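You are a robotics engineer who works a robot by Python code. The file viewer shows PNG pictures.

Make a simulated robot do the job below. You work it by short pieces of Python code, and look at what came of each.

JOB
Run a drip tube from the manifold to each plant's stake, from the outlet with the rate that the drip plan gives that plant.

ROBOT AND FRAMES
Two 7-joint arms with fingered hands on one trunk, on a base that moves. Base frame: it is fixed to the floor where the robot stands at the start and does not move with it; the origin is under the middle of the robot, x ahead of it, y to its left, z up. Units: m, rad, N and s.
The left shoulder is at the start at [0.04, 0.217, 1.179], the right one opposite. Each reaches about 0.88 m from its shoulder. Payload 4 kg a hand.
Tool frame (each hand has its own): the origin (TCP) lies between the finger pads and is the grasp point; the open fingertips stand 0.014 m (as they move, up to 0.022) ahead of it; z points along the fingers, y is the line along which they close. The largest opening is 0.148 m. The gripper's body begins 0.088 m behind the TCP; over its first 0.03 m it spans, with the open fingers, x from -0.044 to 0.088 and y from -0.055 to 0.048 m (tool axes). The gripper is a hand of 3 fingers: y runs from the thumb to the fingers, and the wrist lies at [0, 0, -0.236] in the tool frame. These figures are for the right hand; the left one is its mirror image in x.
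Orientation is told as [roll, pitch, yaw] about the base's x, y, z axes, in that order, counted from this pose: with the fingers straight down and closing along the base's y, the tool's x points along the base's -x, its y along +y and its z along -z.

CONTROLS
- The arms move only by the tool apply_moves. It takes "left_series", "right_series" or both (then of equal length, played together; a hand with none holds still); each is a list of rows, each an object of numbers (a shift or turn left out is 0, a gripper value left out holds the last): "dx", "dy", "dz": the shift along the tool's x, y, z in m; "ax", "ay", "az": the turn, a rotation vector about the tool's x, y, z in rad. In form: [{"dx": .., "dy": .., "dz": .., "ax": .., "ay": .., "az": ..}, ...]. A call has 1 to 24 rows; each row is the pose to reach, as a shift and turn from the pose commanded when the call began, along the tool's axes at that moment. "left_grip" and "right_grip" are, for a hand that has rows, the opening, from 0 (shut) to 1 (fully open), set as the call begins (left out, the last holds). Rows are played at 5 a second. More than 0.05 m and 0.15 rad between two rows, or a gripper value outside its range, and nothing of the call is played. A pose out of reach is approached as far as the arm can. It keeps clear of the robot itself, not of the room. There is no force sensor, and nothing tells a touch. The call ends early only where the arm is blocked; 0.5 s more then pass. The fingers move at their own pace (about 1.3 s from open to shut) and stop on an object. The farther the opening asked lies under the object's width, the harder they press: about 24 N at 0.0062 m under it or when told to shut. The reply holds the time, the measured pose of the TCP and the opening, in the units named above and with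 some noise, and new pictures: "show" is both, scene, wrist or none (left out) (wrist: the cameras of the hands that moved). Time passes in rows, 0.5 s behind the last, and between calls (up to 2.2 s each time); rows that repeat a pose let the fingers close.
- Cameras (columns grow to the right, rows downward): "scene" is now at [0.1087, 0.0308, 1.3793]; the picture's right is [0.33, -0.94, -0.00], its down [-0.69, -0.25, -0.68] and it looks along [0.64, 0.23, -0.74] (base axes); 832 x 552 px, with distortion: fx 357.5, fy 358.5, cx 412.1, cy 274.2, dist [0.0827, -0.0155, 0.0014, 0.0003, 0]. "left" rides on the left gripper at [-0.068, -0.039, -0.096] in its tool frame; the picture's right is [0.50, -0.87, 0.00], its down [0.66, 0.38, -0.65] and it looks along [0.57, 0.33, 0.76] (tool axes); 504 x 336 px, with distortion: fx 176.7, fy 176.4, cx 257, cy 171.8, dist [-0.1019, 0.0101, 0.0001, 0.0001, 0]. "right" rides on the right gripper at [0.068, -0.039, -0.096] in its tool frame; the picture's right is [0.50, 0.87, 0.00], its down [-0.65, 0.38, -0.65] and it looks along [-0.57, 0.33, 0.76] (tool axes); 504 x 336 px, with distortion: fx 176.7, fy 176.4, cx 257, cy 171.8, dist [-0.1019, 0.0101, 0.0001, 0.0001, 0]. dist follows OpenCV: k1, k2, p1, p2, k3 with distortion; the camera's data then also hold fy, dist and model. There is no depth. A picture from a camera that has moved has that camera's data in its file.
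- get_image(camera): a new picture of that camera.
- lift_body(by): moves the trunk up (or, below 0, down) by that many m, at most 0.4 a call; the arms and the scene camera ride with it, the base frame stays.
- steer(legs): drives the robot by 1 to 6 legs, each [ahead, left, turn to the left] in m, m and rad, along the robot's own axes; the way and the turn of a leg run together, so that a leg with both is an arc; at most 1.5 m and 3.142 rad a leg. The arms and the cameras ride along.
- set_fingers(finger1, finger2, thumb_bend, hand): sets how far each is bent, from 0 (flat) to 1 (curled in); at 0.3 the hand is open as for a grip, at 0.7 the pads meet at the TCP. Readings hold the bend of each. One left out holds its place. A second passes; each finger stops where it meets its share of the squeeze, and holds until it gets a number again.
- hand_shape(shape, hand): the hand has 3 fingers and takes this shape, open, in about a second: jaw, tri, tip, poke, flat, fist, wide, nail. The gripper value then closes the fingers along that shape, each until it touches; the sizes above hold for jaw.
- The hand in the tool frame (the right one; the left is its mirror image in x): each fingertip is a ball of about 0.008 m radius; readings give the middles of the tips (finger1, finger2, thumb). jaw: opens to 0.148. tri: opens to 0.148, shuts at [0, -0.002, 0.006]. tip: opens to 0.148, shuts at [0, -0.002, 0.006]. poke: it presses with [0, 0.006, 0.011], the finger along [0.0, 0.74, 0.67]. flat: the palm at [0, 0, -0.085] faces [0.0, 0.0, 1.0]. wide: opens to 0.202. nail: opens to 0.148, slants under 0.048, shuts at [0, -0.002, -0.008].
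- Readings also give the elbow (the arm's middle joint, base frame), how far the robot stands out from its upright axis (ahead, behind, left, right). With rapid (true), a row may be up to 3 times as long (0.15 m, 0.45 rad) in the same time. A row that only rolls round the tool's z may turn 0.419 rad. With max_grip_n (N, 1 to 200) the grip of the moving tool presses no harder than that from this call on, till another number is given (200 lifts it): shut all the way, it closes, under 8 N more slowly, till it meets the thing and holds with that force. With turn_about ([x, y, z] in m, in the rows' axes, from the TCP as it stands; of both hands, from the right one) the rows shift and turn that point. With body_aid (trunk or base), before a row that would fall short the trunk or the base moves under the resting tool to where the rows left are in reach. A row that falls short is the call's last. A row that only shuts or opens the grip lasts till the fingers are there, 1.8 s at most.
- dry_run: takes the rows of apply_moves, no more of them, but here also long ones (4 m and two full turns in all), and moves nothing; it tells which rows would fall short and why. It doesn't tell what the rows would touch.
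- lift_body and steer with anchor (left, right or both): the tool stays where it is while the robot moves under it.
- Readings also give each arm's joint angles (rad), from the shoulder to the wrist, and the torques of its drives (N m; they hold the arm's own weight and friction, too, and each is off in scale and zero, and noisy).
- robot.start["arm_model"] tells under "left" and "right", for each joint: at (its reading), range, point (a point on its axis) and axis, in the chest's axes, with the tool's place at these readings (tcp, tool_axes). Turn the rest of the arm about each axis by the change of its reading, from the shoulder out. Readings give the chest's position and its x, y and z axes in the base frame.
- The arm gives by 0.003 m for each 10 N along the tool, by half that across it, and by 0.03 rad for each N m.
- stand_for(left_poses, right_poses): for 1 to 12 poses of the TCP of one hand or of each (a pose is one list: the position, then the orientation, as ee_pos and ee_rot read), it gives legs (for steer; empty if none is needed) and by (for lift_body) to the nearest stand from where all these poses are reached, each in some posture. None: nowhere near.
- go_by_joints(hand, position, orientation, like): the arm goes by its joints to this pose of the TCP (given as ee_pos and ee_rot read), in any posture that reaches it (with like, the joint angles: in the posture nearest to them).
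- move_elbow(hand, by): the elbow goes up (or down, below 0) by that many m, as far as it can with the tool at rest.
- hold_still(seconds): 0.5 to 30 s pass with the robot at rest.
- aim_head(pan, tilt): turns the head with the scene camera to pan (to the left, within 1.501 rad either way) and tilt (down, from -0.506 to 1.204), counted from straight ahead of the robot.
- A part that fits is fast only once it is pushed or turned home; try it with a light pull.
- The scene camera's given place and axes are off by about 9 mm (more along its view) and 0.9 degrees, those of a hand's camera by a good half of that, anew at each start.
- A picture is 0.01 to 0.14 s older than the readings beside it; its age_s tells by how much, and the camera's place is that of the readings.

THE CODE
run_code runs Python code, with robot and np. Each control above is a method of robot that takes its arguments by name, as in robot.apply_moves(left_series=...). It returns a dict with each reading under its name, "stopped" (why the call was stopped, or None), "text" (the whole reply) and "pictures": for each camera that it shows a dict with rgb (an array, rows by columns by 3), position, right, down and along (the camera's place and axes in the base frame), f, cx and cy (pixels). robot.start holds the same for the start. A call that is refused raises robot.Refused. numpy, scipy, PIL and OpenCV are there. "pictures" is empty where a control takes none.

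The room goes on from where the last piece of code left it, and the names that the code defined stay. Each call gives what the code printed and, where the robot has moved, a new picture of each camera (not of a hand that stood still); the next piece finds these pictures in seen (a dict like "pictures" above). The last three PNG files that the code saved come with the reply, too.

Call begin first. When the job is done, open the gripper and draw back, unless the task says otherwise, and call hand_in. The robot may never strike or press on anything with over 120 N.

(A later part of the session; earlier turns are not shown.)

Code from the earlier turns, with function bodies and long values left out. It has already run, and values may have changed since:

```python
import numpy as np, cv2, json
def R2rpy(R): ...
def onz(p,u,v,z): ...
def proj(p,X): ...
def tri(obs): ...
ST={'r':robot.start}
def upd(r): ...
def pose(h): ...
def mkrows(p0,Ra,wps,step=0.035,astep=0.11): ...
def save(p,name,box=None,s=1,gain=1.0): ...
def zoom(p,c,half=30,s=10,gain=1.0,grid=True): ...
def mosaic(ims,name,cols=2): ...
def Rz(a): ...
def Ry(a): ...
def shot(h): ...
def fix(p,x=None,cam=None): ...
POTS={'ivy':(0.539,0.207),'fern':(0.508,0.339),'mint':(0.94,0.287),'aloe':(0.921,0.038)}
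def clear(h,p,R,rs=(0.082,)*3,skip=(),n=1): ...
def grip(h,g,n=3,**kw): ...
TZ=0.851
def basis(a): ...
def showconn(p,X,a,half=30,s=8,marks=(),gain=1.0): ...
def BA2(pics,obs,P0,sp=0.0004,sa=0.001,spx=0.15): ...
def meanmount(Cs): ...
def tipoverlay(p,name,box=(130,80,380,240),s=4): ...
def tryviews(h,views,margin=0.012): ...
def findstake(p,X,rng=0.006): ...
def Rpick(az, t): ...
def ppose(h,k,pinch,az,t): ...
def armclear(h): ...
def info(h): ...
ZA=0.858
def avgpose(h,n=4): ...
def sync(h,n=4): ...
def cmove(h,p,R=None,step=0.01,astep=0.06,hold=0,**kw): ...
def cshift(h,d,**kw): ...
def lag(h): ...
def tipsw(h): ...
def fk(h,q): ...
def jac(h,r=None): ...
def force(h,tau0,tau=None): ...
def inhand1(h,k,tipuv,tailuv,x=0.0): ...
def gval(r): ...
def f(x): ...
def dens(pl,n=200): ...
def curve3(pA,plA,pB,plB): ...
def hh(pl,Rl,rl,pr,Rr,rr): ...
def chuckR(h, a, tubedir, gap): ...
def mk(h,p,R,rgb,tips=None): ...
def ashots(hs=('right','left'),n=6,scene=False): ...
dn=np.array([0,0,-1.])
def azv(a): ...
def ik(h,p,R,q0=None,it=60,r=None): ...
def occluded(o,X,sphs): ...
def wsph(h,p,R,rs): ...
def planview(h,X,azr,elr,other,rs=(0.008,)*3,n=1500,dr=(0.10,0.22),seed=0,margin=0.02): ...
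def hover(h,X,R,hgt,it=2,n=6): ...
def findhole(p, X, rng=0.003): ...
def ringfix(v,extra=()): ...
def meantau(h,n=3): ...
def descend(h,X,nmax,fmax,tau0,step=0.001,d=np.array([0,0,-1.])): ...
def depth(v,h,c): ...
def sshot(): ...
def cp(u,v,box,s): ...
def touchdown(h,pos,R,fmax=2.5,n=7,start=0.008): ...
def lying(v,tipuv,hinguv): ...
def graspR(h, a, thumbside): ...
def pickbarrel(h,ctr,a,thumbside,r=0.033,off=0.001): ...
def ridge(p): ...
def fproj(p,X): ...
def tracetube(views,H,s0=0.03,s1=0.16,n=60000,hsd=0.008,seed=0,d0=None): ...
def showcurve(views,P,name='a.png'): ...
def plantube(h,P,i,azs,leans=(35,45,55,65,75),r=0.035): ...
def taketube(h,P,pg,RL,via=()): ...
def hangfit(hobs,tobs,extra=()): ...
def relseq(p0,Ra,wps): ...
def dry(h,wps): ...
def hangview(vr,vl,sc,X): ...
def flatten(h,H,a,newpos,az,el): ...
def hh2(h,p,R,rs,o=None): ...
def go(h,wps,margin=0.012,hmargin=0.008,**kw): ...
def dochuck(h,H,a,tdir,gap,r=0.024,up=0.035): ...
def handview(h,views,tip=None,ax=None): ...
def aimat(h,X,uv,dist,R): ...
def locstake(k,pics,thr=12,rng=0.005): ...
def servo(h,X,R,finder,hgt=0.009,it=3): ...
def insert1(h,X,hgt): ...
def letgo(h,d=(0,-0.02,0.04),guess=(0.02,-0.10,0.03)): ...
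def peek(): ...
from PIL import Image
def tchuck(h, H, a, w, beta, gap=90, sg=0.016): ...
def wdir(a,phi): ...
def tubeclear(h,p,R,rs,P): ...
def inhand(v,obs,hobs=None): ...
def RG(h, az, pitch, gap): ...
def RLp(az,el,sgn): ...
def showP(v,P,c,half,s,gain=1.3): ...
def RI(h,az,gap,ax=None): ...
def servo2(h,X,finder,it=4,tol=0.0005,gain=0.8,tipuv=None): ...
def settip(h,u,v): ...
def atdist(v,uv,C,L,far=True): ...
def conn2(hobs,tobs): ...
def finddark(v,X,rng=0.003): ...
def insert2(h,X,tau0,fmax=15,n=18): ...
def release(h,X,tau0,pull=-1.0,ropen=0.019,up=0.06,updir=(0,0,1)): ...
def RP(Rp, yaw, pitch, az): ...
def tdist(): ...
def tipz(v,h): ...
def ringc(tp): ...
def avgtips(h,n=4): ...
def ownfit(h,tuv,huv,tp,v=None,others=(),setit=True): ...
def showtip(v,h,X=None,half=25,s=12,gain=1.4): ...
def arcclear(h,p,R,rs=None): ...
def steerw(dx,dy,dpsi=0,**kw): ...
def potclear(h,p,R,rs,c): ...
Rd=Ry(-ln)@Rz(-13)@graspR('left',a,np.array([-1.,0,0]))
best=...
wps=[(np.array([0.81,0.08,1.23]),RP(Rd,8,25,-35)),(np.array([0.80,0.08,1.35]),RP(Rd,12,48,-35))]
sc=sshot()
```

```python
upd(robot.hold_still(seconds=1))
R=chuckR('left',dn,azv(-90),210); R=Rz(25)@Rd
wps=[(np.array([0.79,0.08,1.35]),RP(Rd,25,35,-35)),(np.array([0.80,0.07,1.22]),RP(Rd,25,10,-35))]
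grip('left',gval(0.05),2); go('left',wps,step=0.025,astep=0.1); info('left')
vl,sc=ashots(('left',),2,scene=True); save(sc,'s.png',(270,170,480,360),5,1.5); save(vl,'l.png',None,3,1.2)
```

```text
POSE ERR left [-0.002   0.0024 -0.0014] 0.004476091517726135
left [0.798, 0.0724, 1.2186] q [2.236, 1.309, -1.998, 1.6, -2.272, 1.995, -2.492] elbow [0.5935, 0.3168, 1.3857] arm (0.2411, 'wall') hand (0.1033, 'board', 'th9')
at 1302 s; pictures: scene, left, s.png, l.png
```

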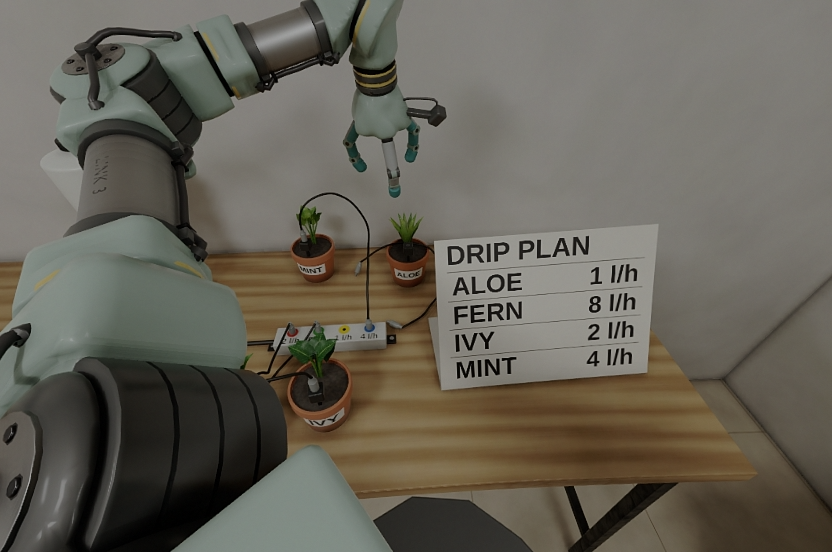

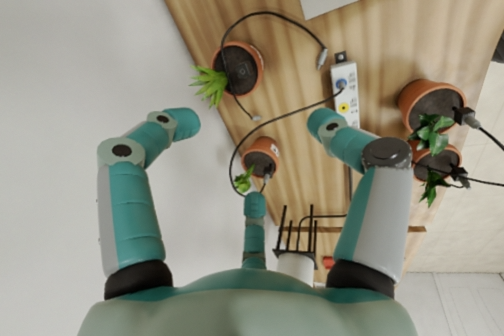

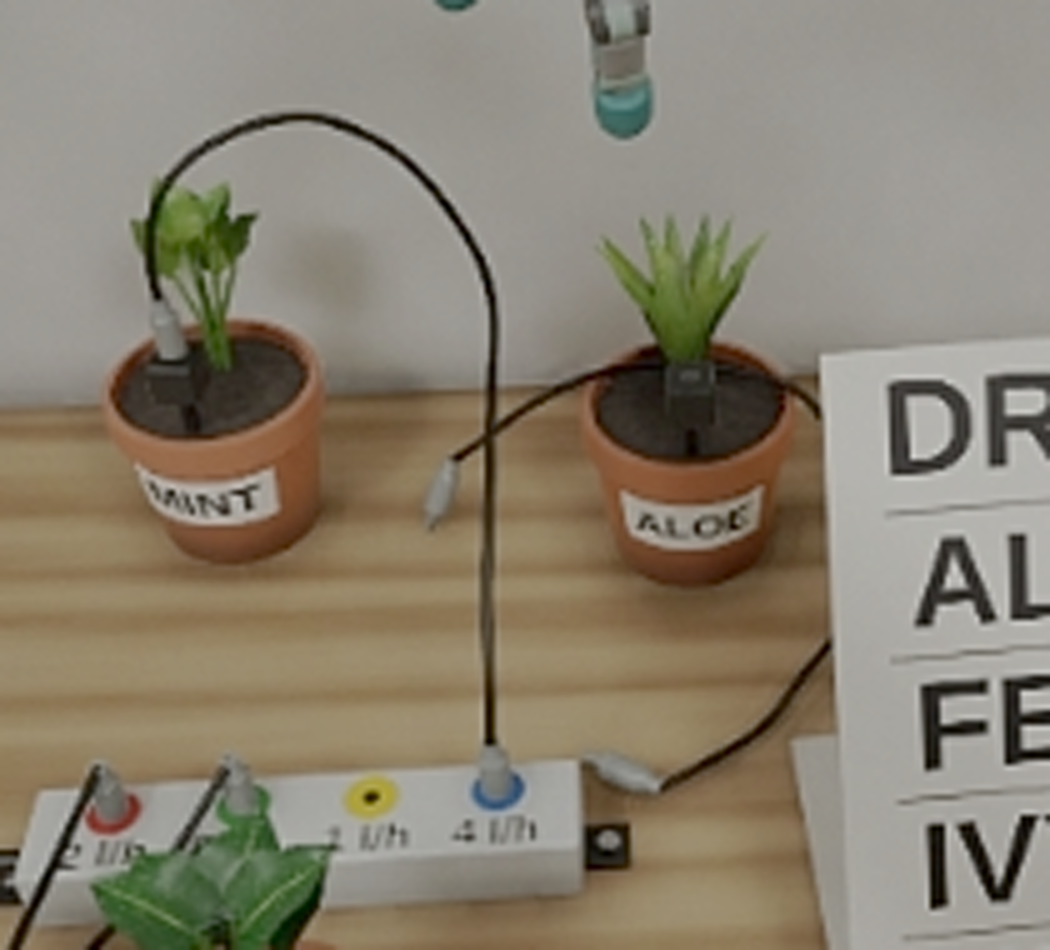

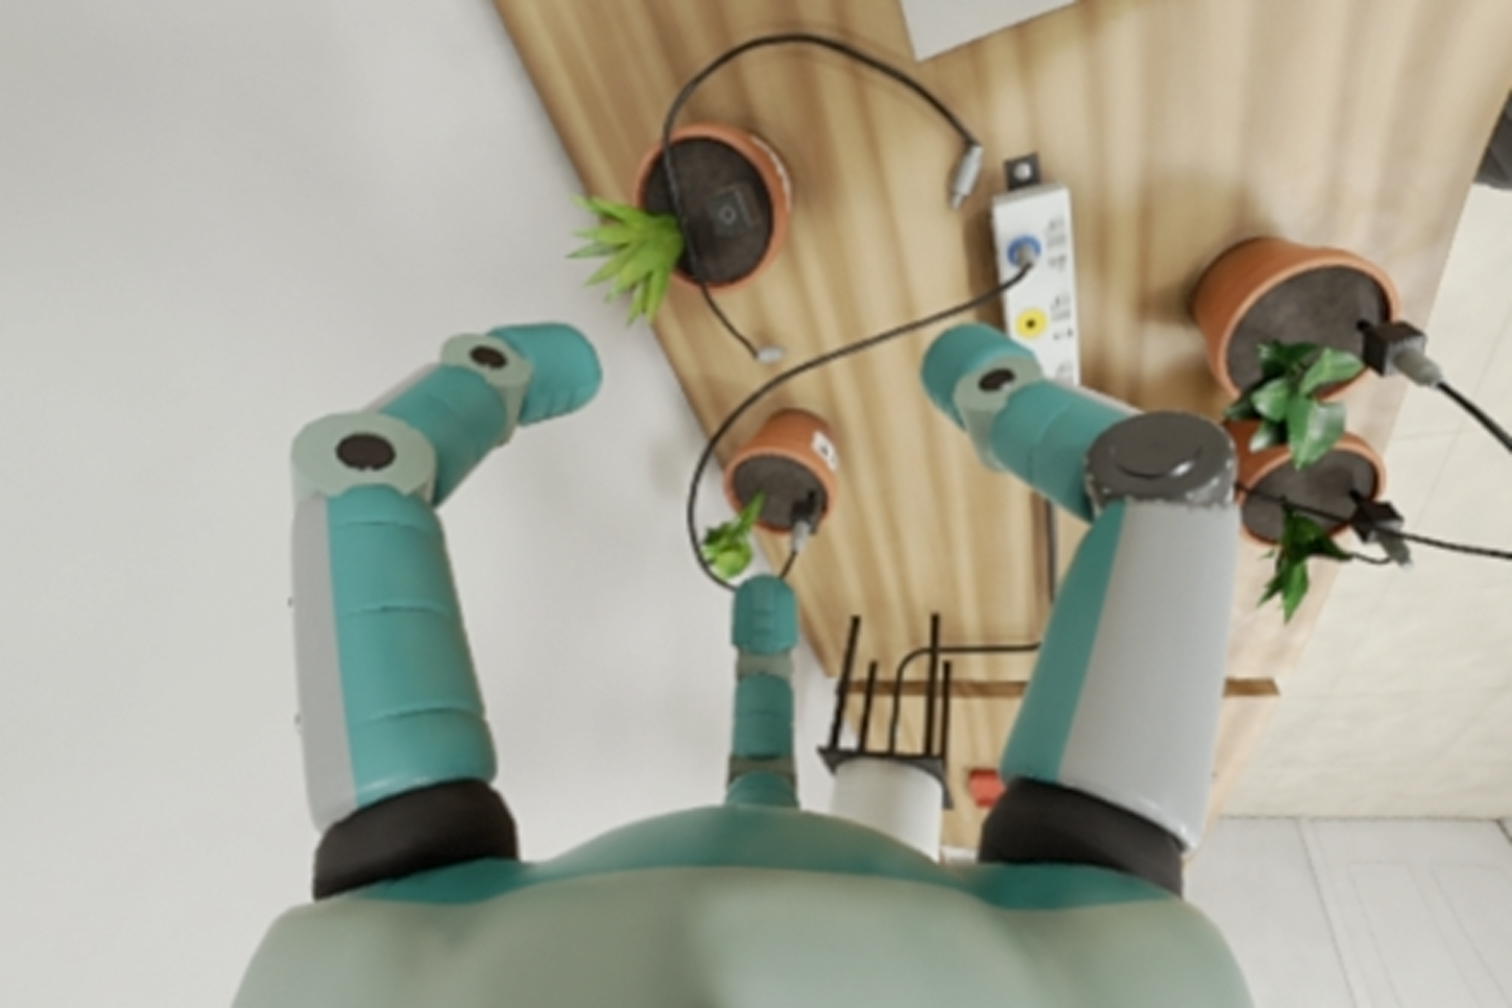

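```python
L=lambda u,w:(u/3-.33,w/3-.33); S=lambda u,w:(270+u/5-.4,170+w/5-.4)
c1,a1=lying(vl,L(955,206),L(975,146)); lying(sc,S(583,757),S(662,787))
H2,a2=conn2([(vl,*L(757,353)),(sc,*S(454,460))],[(vl,*L(783,355)),(sc,*S(431,531))])
poly=np.array([S(*q) for q in [(454,460),(500,428),(560,390),(620,368),(670,365),(720,367),(770,378),(800,395),(820,412)]]); pl=np.concatenate([np.linspace(poly[i],poly[i+1],15) for i in range(len(poly)-1)])
for u,w in [(730,322),(705,287),(685,235),(668,165),(672,115),(700,78)]:
    best=min(((np.abs(np.array(e)).sum(),X_) for X_,e in (tri([(vl,*L(u,w)),(sc,*q)]) for q in pl)),key=lambda x:x[0]); print((u,w),np.round(best[0],1),best[1])
poly=np.array([S(*q) for q in [(662,787),(720,758),(770,722),(800,680),(830,642)]]); pl=np.concatenate([np.linspace(poly[i],poly[i+1],15) for i in range(len(poly)-1)])
for u,w in [(950,113),(920,85),(880,63),(840,46)]:
    best=min(((np.abs(np.array(e)).sum(),X_) for X_,e in (tri([(vl,*L(u,w)),(sc,*q)]) for q in pl)),key=lambda x:x[0]); print((u,w),np.round(best[0],1),best[1])
print('plate corner',onz(vl,*L(920,58),0.854),'foot',onz(vl,*L(1020,157),0.855),'mani corner',onz(vl,*L(995,197),0.886), 'aloe',onz(vl,*L(728,214),0.9876))
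```

```text
tip [0.7549 0.0945 0.858 ] hinge [0.7354 0.0576 0.858 ] len 0.0417 az 62.2
tip [0.7508 0.095  0.858 ] hinge [0.7312 0.0576 0.858 ] len 0.0423 az 62.5
H [0.937  0.1674 0.8866] [[-0.0, 0.3], [0.3, 0.1]] T [0.9288 0.1871 0.8449] [[0.0, -0.9], [-0.9, -0.4]] len 0.0469 a [-0.1747  0.4199 -0.8906]
(730, 322) 0.0 [0.9316 0.1214 0.927 ]
(705, 287) 0.5 [0.9316 0.0863 0.9459]
(685, 235) 0.4 [0.9263 0.0472 0.9557]
(668, 165) 0.2 [0.9211 0.0036 0.9517]
(672, 115) 0.0 [ 0.9116 -0.0226  0.9396]
(700, 78) 5.7 [ 0.8768 -0.0281  0.9631]
(950, 113) 0.4 [0.7488 0.0323 0.8554]
(920, 85) 0.2 [0.7654 0.0103 0.8572]
(880, 63) 0.2 [ 0.7876 -0.0103  0.8674]
(840, 46) 0.6 [ 0.8104 -0.0273  0.8698]
plate corner [ 0.7623 -0.0058  0.854 ] foot [0.706  0.0725 0.855 ] mani corner [0.7273 0.0894 0.886 ] aloe [0.8785 0.0395 0.9876]
at 1302 s; pictures: none, as the robot has not moved
```

```python
ctr=np.array([0.7435,0.0745,ZA]); a=azv(62.3)
Rd=graspR('left',a,azv(-28)); print(np.degrees(R2rpy(Rd))); rs=(0.027,)*3
pos=ctr+Rd[:,1]*0.003; pos[2]=TZ+0.0155
wps=[(np.array([0.795,0.055,1.18]),Rd),(np.array([0.792,0.052,0.93]),Rd),(np.array([0.785,0.055,0.895]),Rd),(pos+[0.003,-0.002,0.02],Rd),(pos,Rd)]
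for p,R in mkrows(*wps[0],wps[1:],0.025,0.1): print(p,potclear('left',p,R,rs,POTS['aloe']),arcclear('left',p,R,rs),clear('left',p,R,rs,skip=('pot_aloe','table')))
rr=dict(ST['r']); rr['chest position']=np.array(ST['r']['chest position'])+[0,0,-0.05]
print(ik('left',pos,Rd,q0=[1.7,1.2,-1.9,1.3,-1.8,1.3,0],r=rr))
```

```text
[ 0.   0.  62.3]
[0.7947 0.0547 1.1573] (0.2014, 'th9') (0.1242, 'f19') (0.067, 'board', 'f29')
[0.7945 0.0545 1.1345] (0.1791, 'th9') (0.1055, 'f19') (0.0586, 'board', 'f28')
[0.7942 0.0542 1.1118] (0.1569, 'th9') (0.0872, 'f19') (0.0447, 'board', 'f24')
[0.7939 0.0539 1.0891] (0.1349, 'th9') (0.0709, 'f19') (0.0308, 'board', 'f23')
[0.7936 0.0536 1.0664] (0.1131, 'th9') (0.0565, 'f19') (0.0263, 'board', 'f23')
[0.7934 0.0534 1.0436] (0.0918, 'th9') (0.0454, 'f19') (0.0315, 'board', 'f22')
[0.7931 0.0531 1.0209] (0.0713, 'th9') (0.038, 'f15') (0.0376, 'board', 'palm')
[0.7928 0.0528 0.9982] (0.0525, 'th9') (0.0246, 'f14') (0.0374, 'board', 'palm')
[0.7925 0.0525 0.9755] (0.0372, 'th9') (0.0116, 'f13') (0.0288, 'stake_aloe', 'th4')
[0.7923 0.0523 0.9527] (0.0296, 'th8') (0.0093, 'f13') (0.016, 'stake_aloe', 'th3')
[0.792 0.052 0.93 ] (0.0187, 'th4') (0.0128, 'cam') (0.0144, 'stake_aloe', 'th3')
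[0.7885 0.0535 0.9125] (0.0109, 'th3') (0.0153, 'cam') (0.0179, 'stake_aloe', 'th3')
[0.785 0.055 0.895] (0.0103, 'th3') (0.0182, 'palm') (0.0216, 'stake_aloe', 'th3')
[0.7644 0.0644 0.8907] (0.03, 'th3') (0.0067, 'cable') (0.0217, 'board', 'body-0.24')
[0.7438 0.0739 0.8865] (0.0507, 'th3') (-0.0021, 'f11') (0.0062, 'manifold', 'f18')
[0.7408 0.0759 0.8665] (0.0506, 'cam') (-0.0022, 'palm') (0.0019, 'manifold', 'f16')
(array([ 1.4889,  1.2339, -2.0359,  1.5053, -1.895 ,  1.2081,  0.3268]), np.float64(2.846694151495551e-05), array([0.6147, 0.2798, 1.2453]))
at 1302 s; pictures: none, as the robot has not moved
```

```python
grip('left',gval(0.027),2); p,R=pose('left')
go('left',[(np.array([0.795,0.06,1.20]),Ry(-8)@Rz(-80)@Rd),(np.array([0.795,0.055,1.17]),Rd)],step=0.02,astep=0.12)
go('left',[(np.array([0.794,0.054,1.10]),Rd)],step=0.015)
upd(robot.lift_body(by=-0.05,anchor='left'))
go('left',[(np.array([0.791,0.052,0.97]),Rd),(np.array([0.776,0.057,0.915]),Rd),(pos+[0.008,-0.005,0.03],Rd)],step=0.012,margin=0.008,skip=('table',)); info('left')
vl,sc=ashots(('left',),2,scene=True); mosaic([zoom(vl,(255,130),40,8,1.2)[0],zoom(sc,(370,270),80,4,1.5)[0]],'a.png',2)
```

```text
POSE ERR left [ 0.0019 -0.0001 -0.0027] 0.009777485159174865
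left [0.7507, 0.0708, 0.8938] q [1.225, 1.271, -1.58, 1.515, -2.084, 1.457, 0.22] elbow [0.608, 0.2974, 1.2285] arm (0.0216, 'board') hand (0.0139, 'manifold', 'f19')
at 1320 s; pictures: scene, right, left, a.png
```

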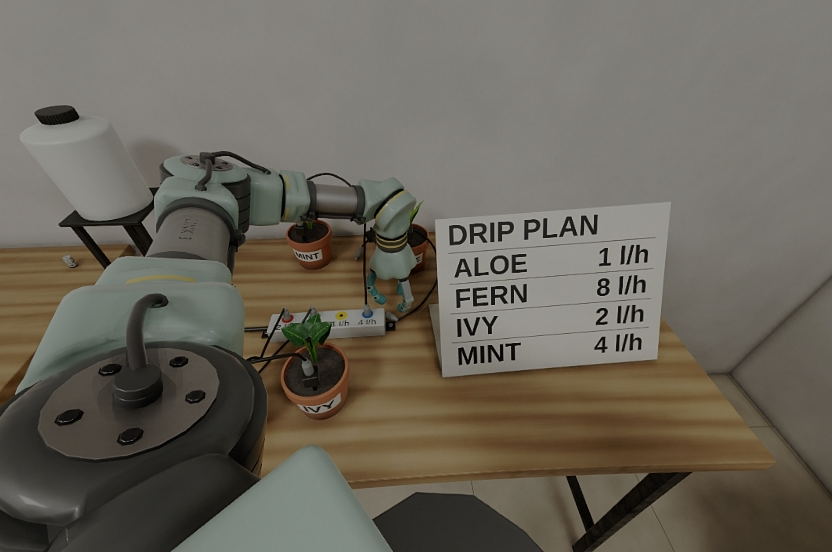

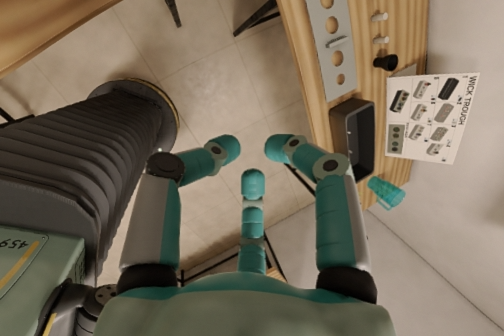

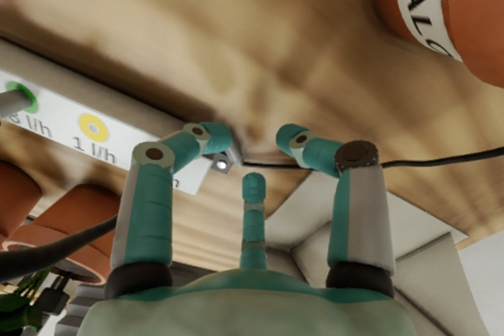

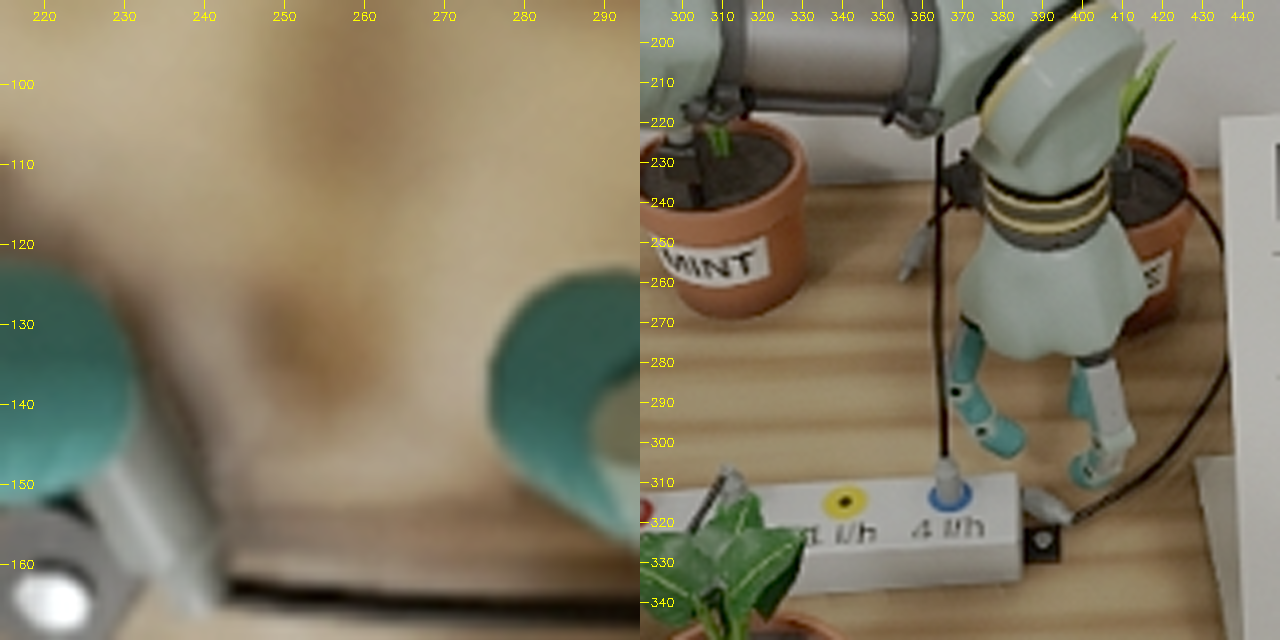

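```python
print(onz(vl,240,165,ZA),onz(vl,228,143,ZA),onz(sc,398,320,ZA),onz(sc,386.5,312.5,ZA)); print(tri([(vl,240,165),(sc,398,320)]))
mosaic([showconn(v,ctr+a*0.011,a,25,12,gain=1.3) for v in (vl,sc)],'a.png',2)
```

```text
[0.7147 0.0651 0.858 ] [0.7315 0.0866 0.858 ] [0.7131 0.0652 0.858 ] [0.7361 0.0913 0.858 ]
(array([0.714 , 0.065 , 0.8571]), [array([-0.2, -0.1]), array([ 0.1, -0. ])])
at 1320 s; pictures: a.png
```

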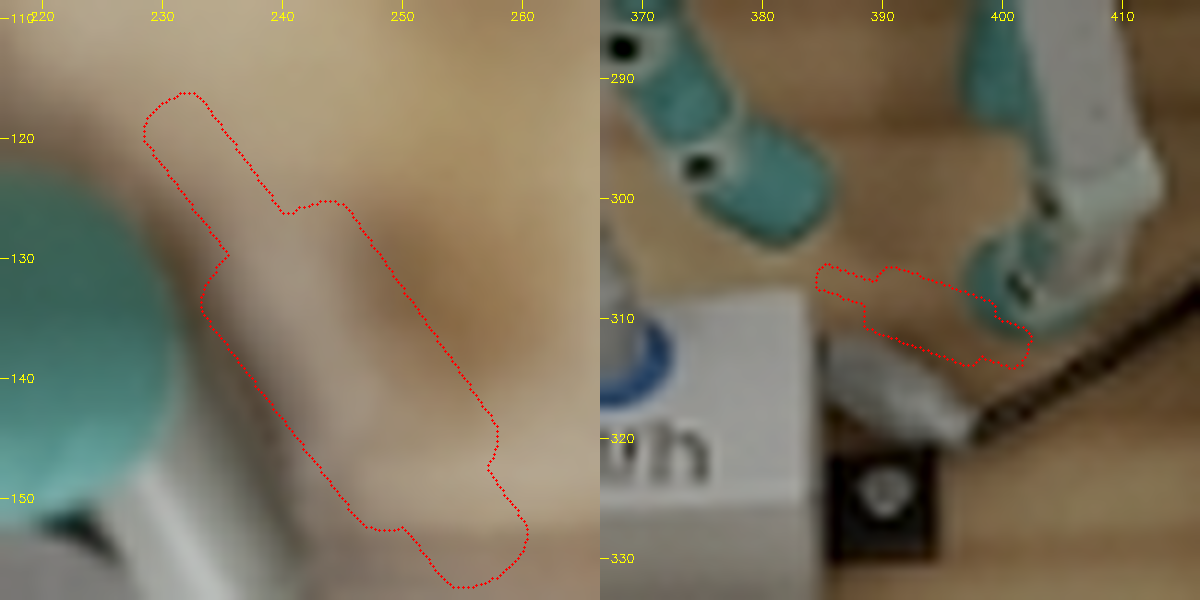

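```python
v_low=vl
go('left',[(np.array([0.776,0.057,0.915]),Rd),(np.array([0.791,0.052,0.97]),Rd),(np.array([0.795,0.055,1.11]),Rd)],step=0.012,margin=0.008,skip=('table',))
upd(robot.lift_body(by=0.05))
Rt_=Rz(-97)@Rd
go('left',[(np.array([0.82,0.0,1.16]),Ry(-5)@Rz(-50)@Rd),(np.array([0.83,-0.03,1.13]),Ry(-5)@Rt_)],step=0.015,astep=0.12); info('left')
v1,sc=ashots(('left',),2,scene=True)
go('left',[(np.array([0.83,-0.03,1.05]),Ry(-5)@Rt_)],step=0.015,astep=0.12); info('left')
v2,sc=ashots(('left',),2,scene=True)
save(v1,'l1.png',(130,0,400,200),4,1.2); save(v2,'l2.png',(130,0,400,200),4,1.2)
```

```text
left [0.8293, -0.0318, 1.1305] q [1.792, 0.986, -1.808, 1.134, -2.096, 1.838, -1.751] elbow [0.6276, 0.1908, 1.3637] arm (0.1722, 'wall') hand (0.0745, 'board', 'th4')
left [0.8307, -0.0298, 1.0504] q [1.607, 0.993, -1.763, 1.134, -2.059, 1.655, -1.658] elbow [0.63, 0.1906, 1.3226] arm (0.129, 'board') hand (0.0565, 'board', 'th2')
at 1333 s; pictures: scene, right, left, l1.png, l2.png
```

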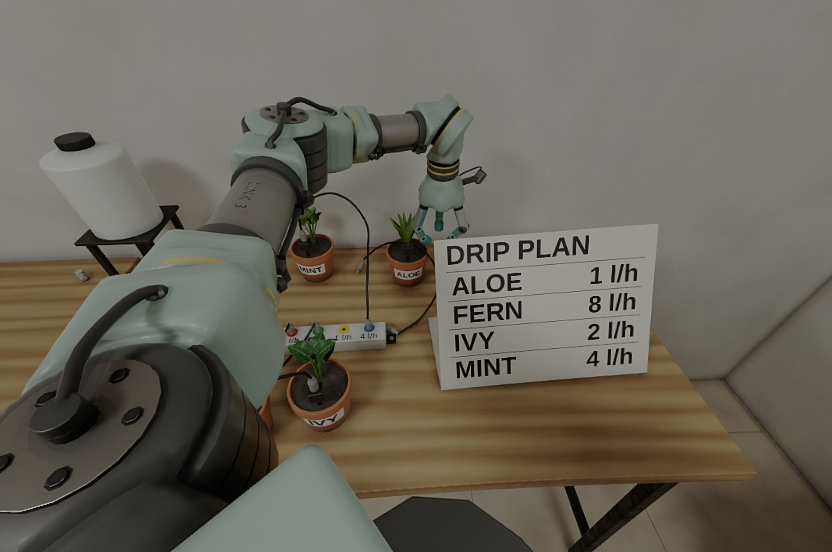

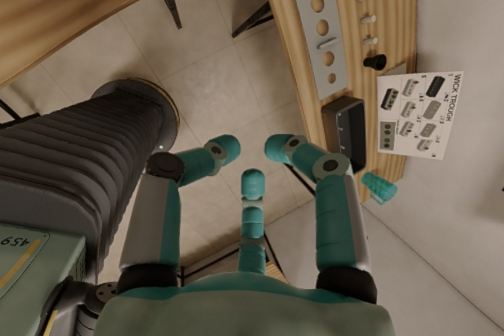

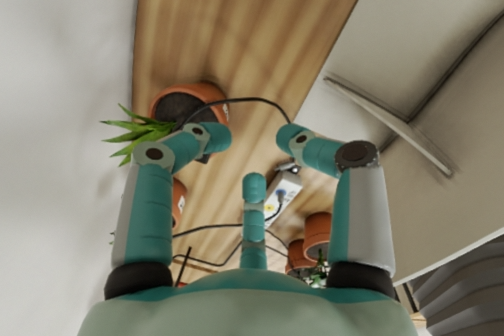

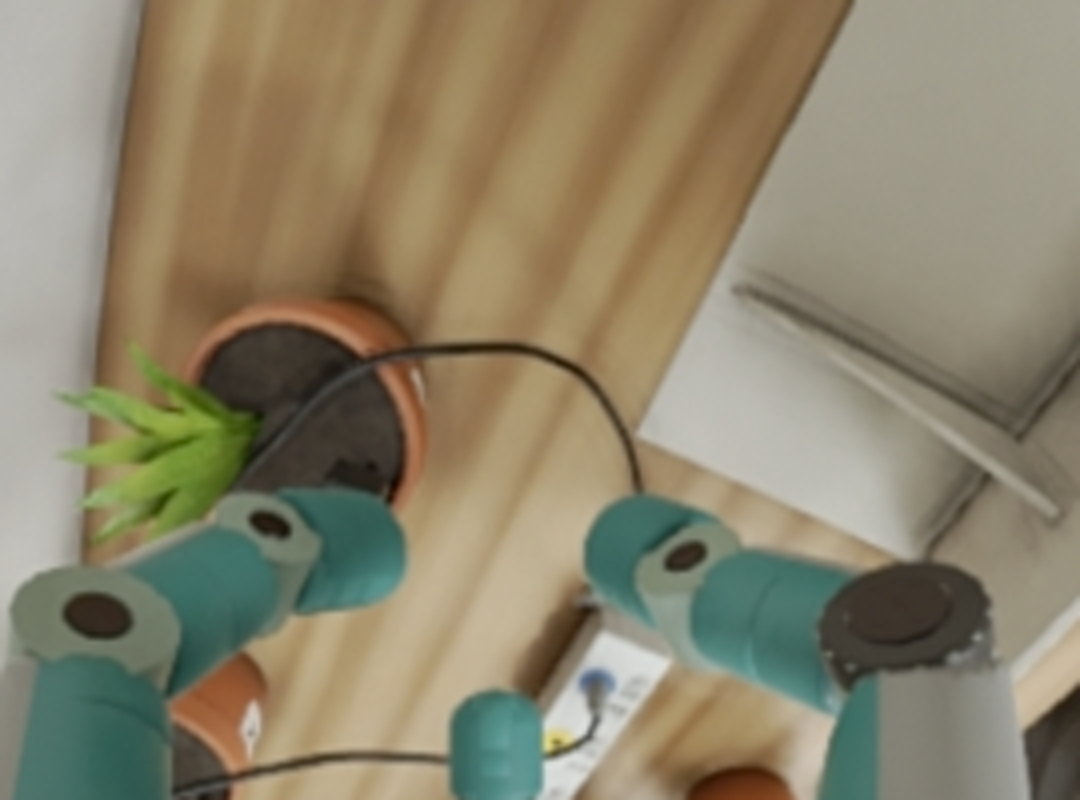

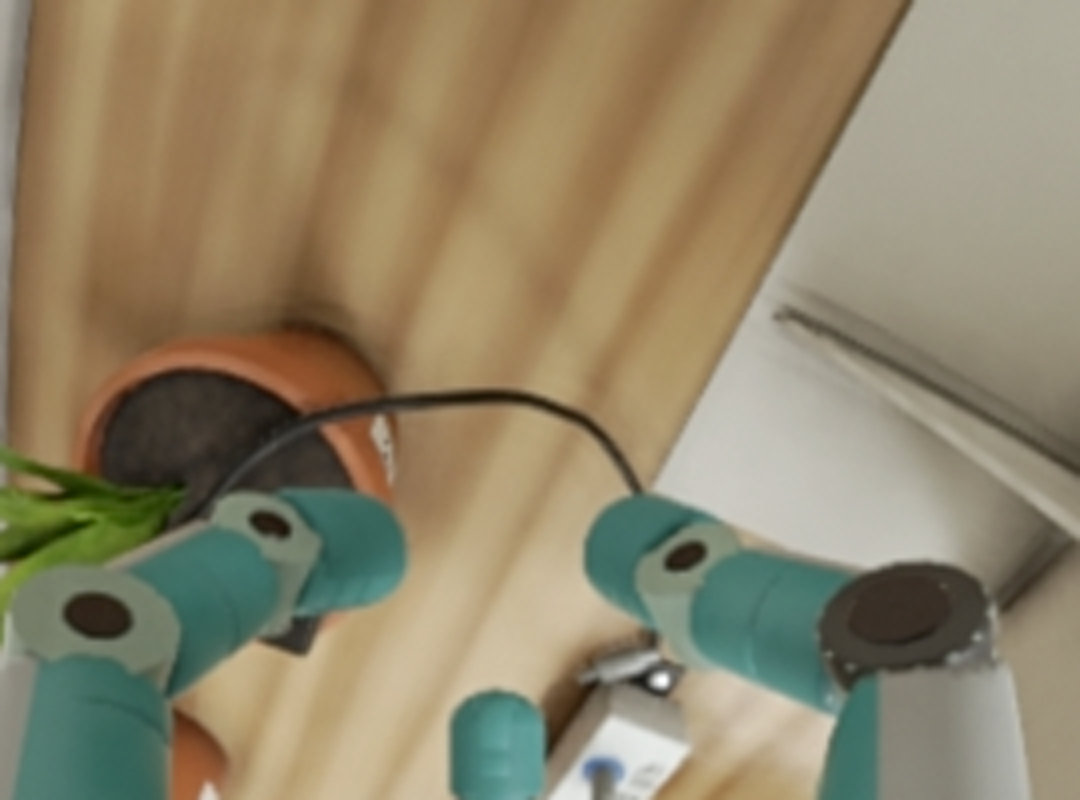

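```python
def polyl(pts,n=15): pts=np.array(pts,float); return np.concatenate([np.linspace(pts[i],pts[i+1],n) for i in range(len(pts)-1)])
def stereo(va,pa,vb,pb):
    pl=polyl(pb,25); out=[]
    for q in pa:
        best=min(((np.abs(np.array(e)).sum(),X_) for X_,e in (tri([(va,*q),(vb,*w)]) for w in pl)),key=lambda x:x[0]); out.append(best[1]); print(np.round(q,1),np.round(best[0],1),best[1])
    return np.array(out)
Q=lambda u,w:(130+u/4-.38,w/4-.38)
pa=[Q(*q) for q in [(310,423),(360,408),(420,401),(480,397),(520,399),(560,409),(595,430),(620,460),(638,490)]]
pb=[Q(*q) for q in [(300,415),(335,380),(380,359),(430,350),(490,347),(530,352),(570,368),(600,395),(622,428),(634,460),(640,492)]]
P1=stereo(v2,pa,v1,pb)
im=cv2.resize(v_low['rgb'],None,fx=3,fy=3,interpolation=cv2.INTER_CUBIC)
for q in (proj(v_low,P1)+.5)*3: cv2.circle(im,(int(q[0]),int(q[1])),3,(255,0,0),-1)
Image.fromarray(im[300:650,700:]).save('a.png')
mosaic([showP(sc,P1,(420,290),50,8)],'b.png',1)
```

```text
[207.1 105.4] 0.0 [ 0.8954 -0.0014  0.9354]
[219.6 101.6] 0.0 [ 0.8833 -0.0099  0.927 ]
[234.6  99.9] 0.0 [ 0.8661 -0.0212  0.9284]
[249.6  98.9] 0.0 [ 0.8491 -0.0266  0.9142]
[259.6  99.4] 0.2 [ 0.8361 -0.0278  0.8995]
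[269.6 101.9] 0.2 [ 0.8175 -0.0223  0.8663]
[278.4 107.1] 0.0 [ 0.7959 -0.0132  0.8373]
[284.6 114.6] 0.0 [ 0.7791 -0.0066  0.838 ]
[289.1 122.1] 0.0 [0.7532 0.0151 0.7979]
at 1333 s; pictures: a.png, b.png
```

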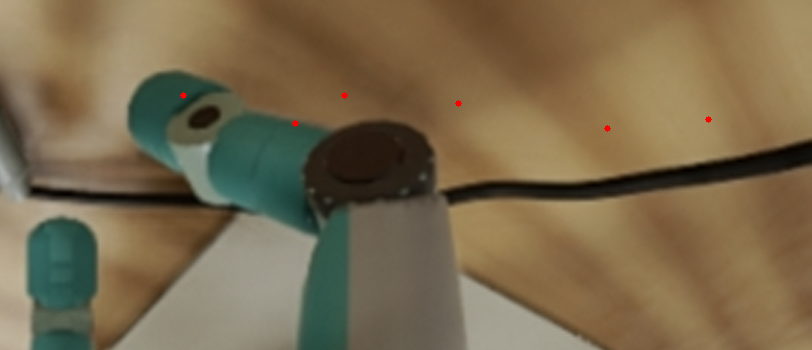

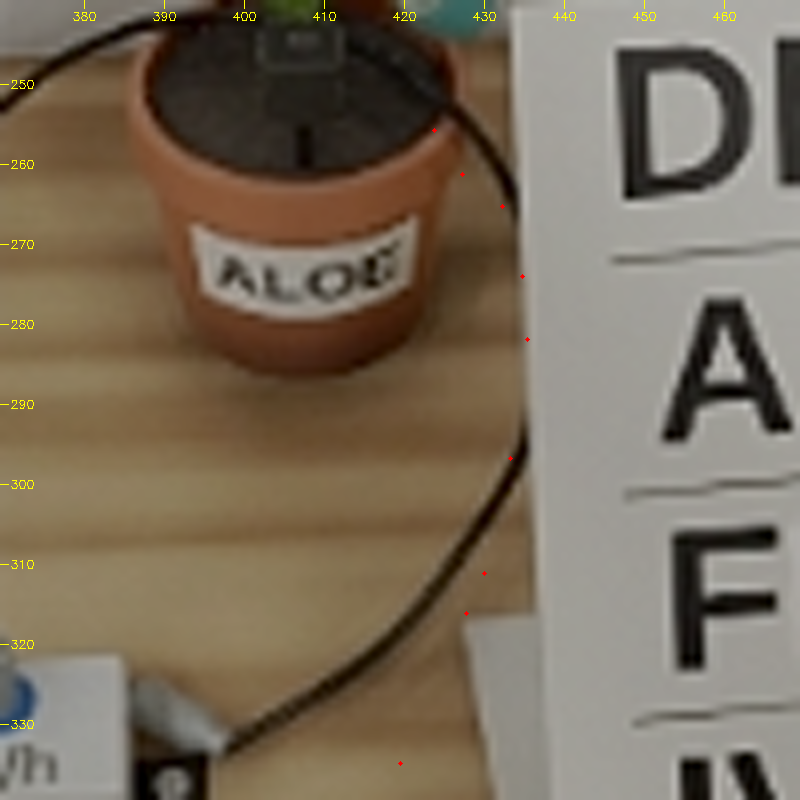

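```python
pb=[((700+u)/3-.33,(300+w)/3-.33) for u,w in [(40,192),(130,198),(220,203),(330,202),(450,195),(500,189),(560,190),(620,186),(700,173),(760,164),(810,156),(900,140)]]
pa=[Q(*q) for q in [(420,401),(450,398),(480,397),(520,399),(560,409),(595,430),(620,460),(638,490)]]
P1=stereo(v2,pa,v_low,pb)
mosaic([showP(sc,P1,(420,290),50,6),showP(v1,P1,(255,100),50,6)],'b.png',2)
```

```text
[234.6  99.9] 12.4 [ 0.8634 -0.0254  0.9384]
[242.1  99.1] 0.0 [ 0.8576 -0.0283  0.9342]
[249.6  98.9] 0.2 [ 0.8494 -0.0305  0.927 ]
[259.6  99.4] 0.3 [ 0.8371 -0.0327  0.9165]
[269.6 101.9] 0.0 [ 0.8222 -0.0326  0.9044]
[278.4 107.1] 0.0 [ 0.8053 -0.0279  0.8906]
[284.6 114.6] 0.2 [ 0.7893 -0.0196  0.882 ]
[289.1 122.1] 0.0 [ 0.7744 -0.0099  0.8748]
at 1333 s; pictures: b.png
```

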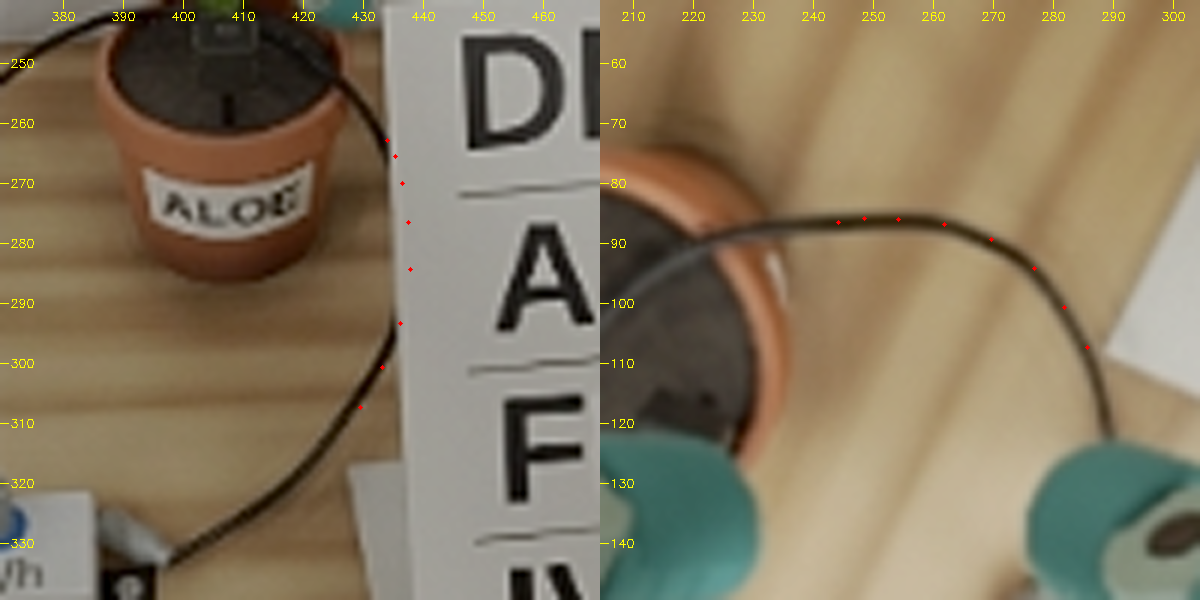

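```python
Pp=np.array([0.8135,-0.0305,0.8975]); Rq=graspR('left',azv(-16),azv(74)); print(np.degrees(R2rpy(Rq))); rs=(0.024,)*3
pg=Pp-Rq[:,2]*0.006+Rq[:,1]*0.002
wps=[(pg+[0.012,-0.005,0.23],Rq),(pg+[0.008,-0.004,0.07],Rq),(pg,Rq)]
for p,R in mkrows(*wps[0],wps[1:],0.03,0.1): print(p,potclear('left',p,R,rs,POTS['aloe']),arcclear('left',p,R,rs),clear('left',p,R,rs,skip=('pot_aloe','table')))
print(ik('left',pg,Rq,q0=[1.5,1.0,-1.9,1.1,-1.9,1.3,1.8]))
grip('left',gval(0.024),2); p,R=pose('left')
go('left',[(np.array([0.83,-0.03,1.15]),R),(np.array([0.83,-0.03,1.15]),Ry(-6)@Rz(-100)@Rq),(np.array([0.83,-0.033,1.15]),Ry(-6)@Rq),wps[0]],step=0.02,astep=0.13); info('left')
go('left',[wps[1]],step=0.012); info('left')
v3,sc=ashots(('left',),2,scene=True); mosaic([showP(v3,P1,(255,130),60,6)],'a.png',1)
```

```text
[  0.   0. 164.]
[ 0.8243 -0.0373  1.1068] (0.1533, 'th9') (0.1489, 'th3') (0.0461, 'board', 'f13')
[ 0.8236 -0.0371  1.0802] (0.1279, 'th9') (0.1329, 'th3') (0.0335, 'board', 'f13')
[ 0.8229 -0.0369  1.0535] (0.103, 'th9') (0.1189, 'th3') (0.0348, 'board', 'f13')
[ 0.8223 -0.0368  1.0268] (0.0792, 'th9') (0.1076, 'th3') (0.0276, 'board', 'cam')
[ 0.8216 -0.0366  1.0002] (0.0577, 'th9') (0.101, 'th3') (0.025, 'board', 'cam')
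[ 0.8209 -0.0364  0.9735] (0.0414, 'th9') (0.1004, 'th3') (0.0335, 'stake_aloe', 'th4')
[ 0.8183 -0.0351  0.9502] (0.0363, 'th8') (0.0918, 'cam') (0.0246, 'stake_aloe', 'th3')
[ 0.8156 -0.0338  0.9268] (0.0259, 'th4') (0.0824, 'cam') (0.0259, 'stake_aloe', 'th3')
[ 0.8129 -0.0324  0.9035] (0.0186, 'th3') (0.0757, 'cam') (0.0281, 'stake_aloe', 'th3')
(array([ 1.3492,  0.8359, -1.8662,  0.8496, -1.7438,  1.3309,  1.7753]), np.float64(0.00045531619343788717), array([0.6246, 0.1404, 1.2526]))
left [0.8227, -0.0392, 1.133] q [1.588, 0.929, -1.398, 0.998, -2.414, 2.154, 1.475] elbow [0.6316, 0.1698, 1.3306] arm (0.1567, 'wall') hand (0.0625, 'board', 'f14')
left [0.8214, -0.0348, 0.9725] q [1.218, 0.899, -1.251, 0.955, -2.321, 1.78, 1.637] elbow [0.6257, 0.165, 1.2407] arm (0.0651, 'board') hand (0.0315, 'stake_aloe', 'th4')
at 1346 s; pictures: scene, left, a.png
```

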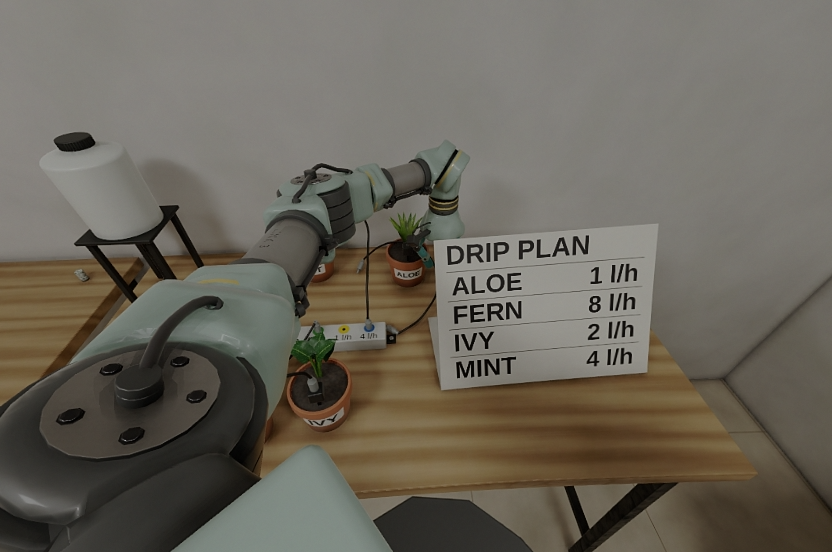

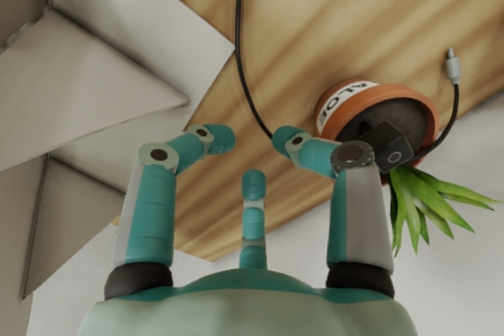

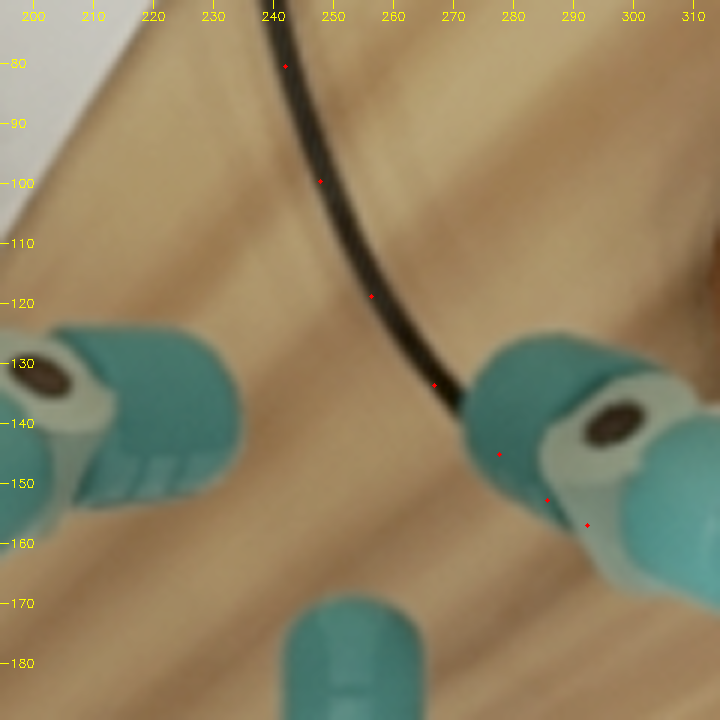

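```python
upd(robot.move_elbow(hand='left',by=0.06)); info('left')
for f_ in (0.6,0.3,0.0):
    go('left',[(pg+np.array([0.008,-0.004,0.07])*f_,Rq)],step=0.01,skip=('table',)); info('left'); c=armclear('left')
    if c[0]<0.015 and f_>0: break
v3,=ashots(('left',),1); mosaic([showP(v3,P1,(255,150),60,6)],'a.png',1)
```

```text
left [0.8219, -0.0359, 0.9734] q [1.522, 0.892, -1.941, 0.949, -1.761, 1.445, 1.766] elbow [0.6311, 0.1545, 1.302] arm (0.0739, 'board') hand (0.032, 'stake_aloe', 'th4')
left [0.8163, -0.0347, 0.9451] q [1.459, 0.887, -1.922, 0.951, -1.758, 1.382, 1.803] elbow [0.6304, 0.1558, 1.2851] arm (0.0495, 'board') hand (0.0254, 'stake_aloe', 'th3')
left [0.8146, -0.0337, 0.9238] q [1.41, 0.862, -1.911, 0.908, -1.745, 1.353, 1.796] elbow [0.6293, 0.1474, 1.2735] arm (0.0351, 'board') hand (0.0249, 'pot_aloe', 'th4')
POSE ERR left [ 0.003  -0.0004  0.0008] 0.002261614798491745
left [0.8159, -0.0328, 0.9043] q [1.36, 0.848, -1.892, 0.869, -1.724, 1.311, 1.785] elbow [0.6252, 0.1441, 1.2586] arm (0.0244, 'board') hand (0.0152, 'pot_aloe', 'th3')
at 1352 s; pictures: scene, left, a.png
```

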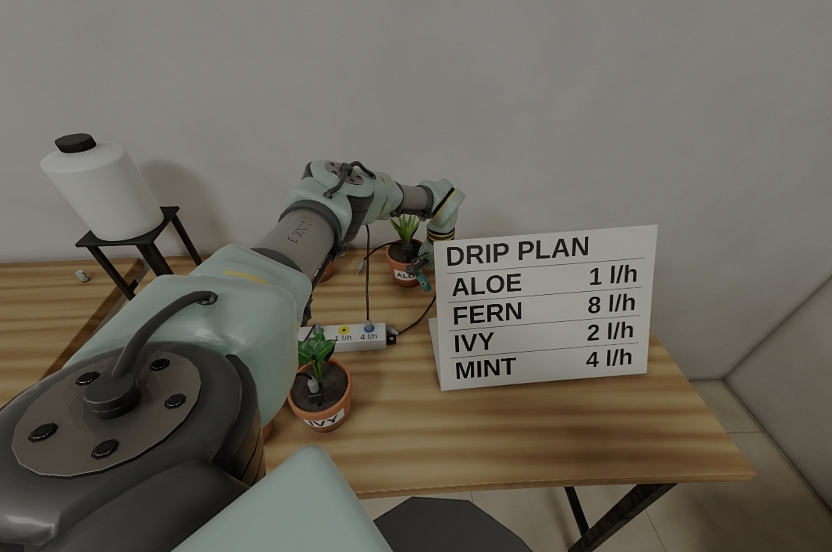

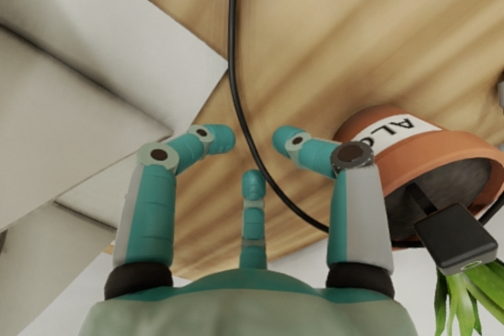

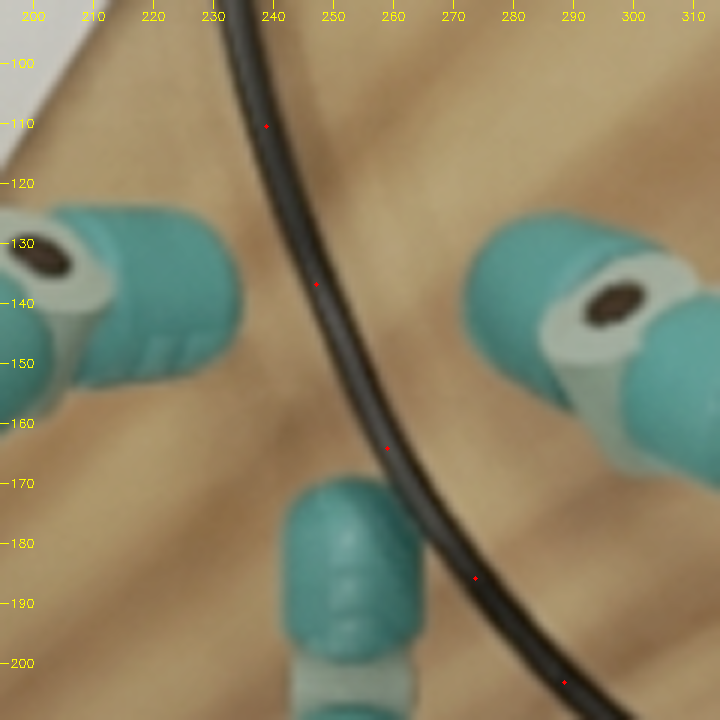

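```python
r=grip('left',0.0,8,max_grip_n=14); print(r['left_fingertips'],r['left_gripper_width']); v0=fix(shot('left'))
p,R=pose('left'); go('left',[(p+[0.008,-0.012,0.04],Rq)],step=0.008,skip=('table',)); print(ST['r']['left_fingertips']); info('left')
v1=fix(shot('left')); mosaic([zoom(v,(255,155),60,4,1.2)[0] for v in (v0,v1)],'a.png',2)
```

```text
[[-0.0047, 0.0052, 0.0088], [0.006, 0.0049, 0.0071], [-0.0004, -0.0094, 0.0071]] 0.0
[[-0.0047, 0.0052, 0.0088], [0.006, 0.0049, 0.0071], [-0.0004, -0.0094, 0.0071]]
left [0.822, -0.0431, 0.9436] q [1.449, 0.85, -1.911, 0.887, -1.752, 1.395, 1.772] elbow [0.6297, 0.1406, 1.2808] arm (0.051, 'board') hand (0.0307, 'stake_aloe', 'th3')
at 1358 s; pictures: scene, left, a.png
```

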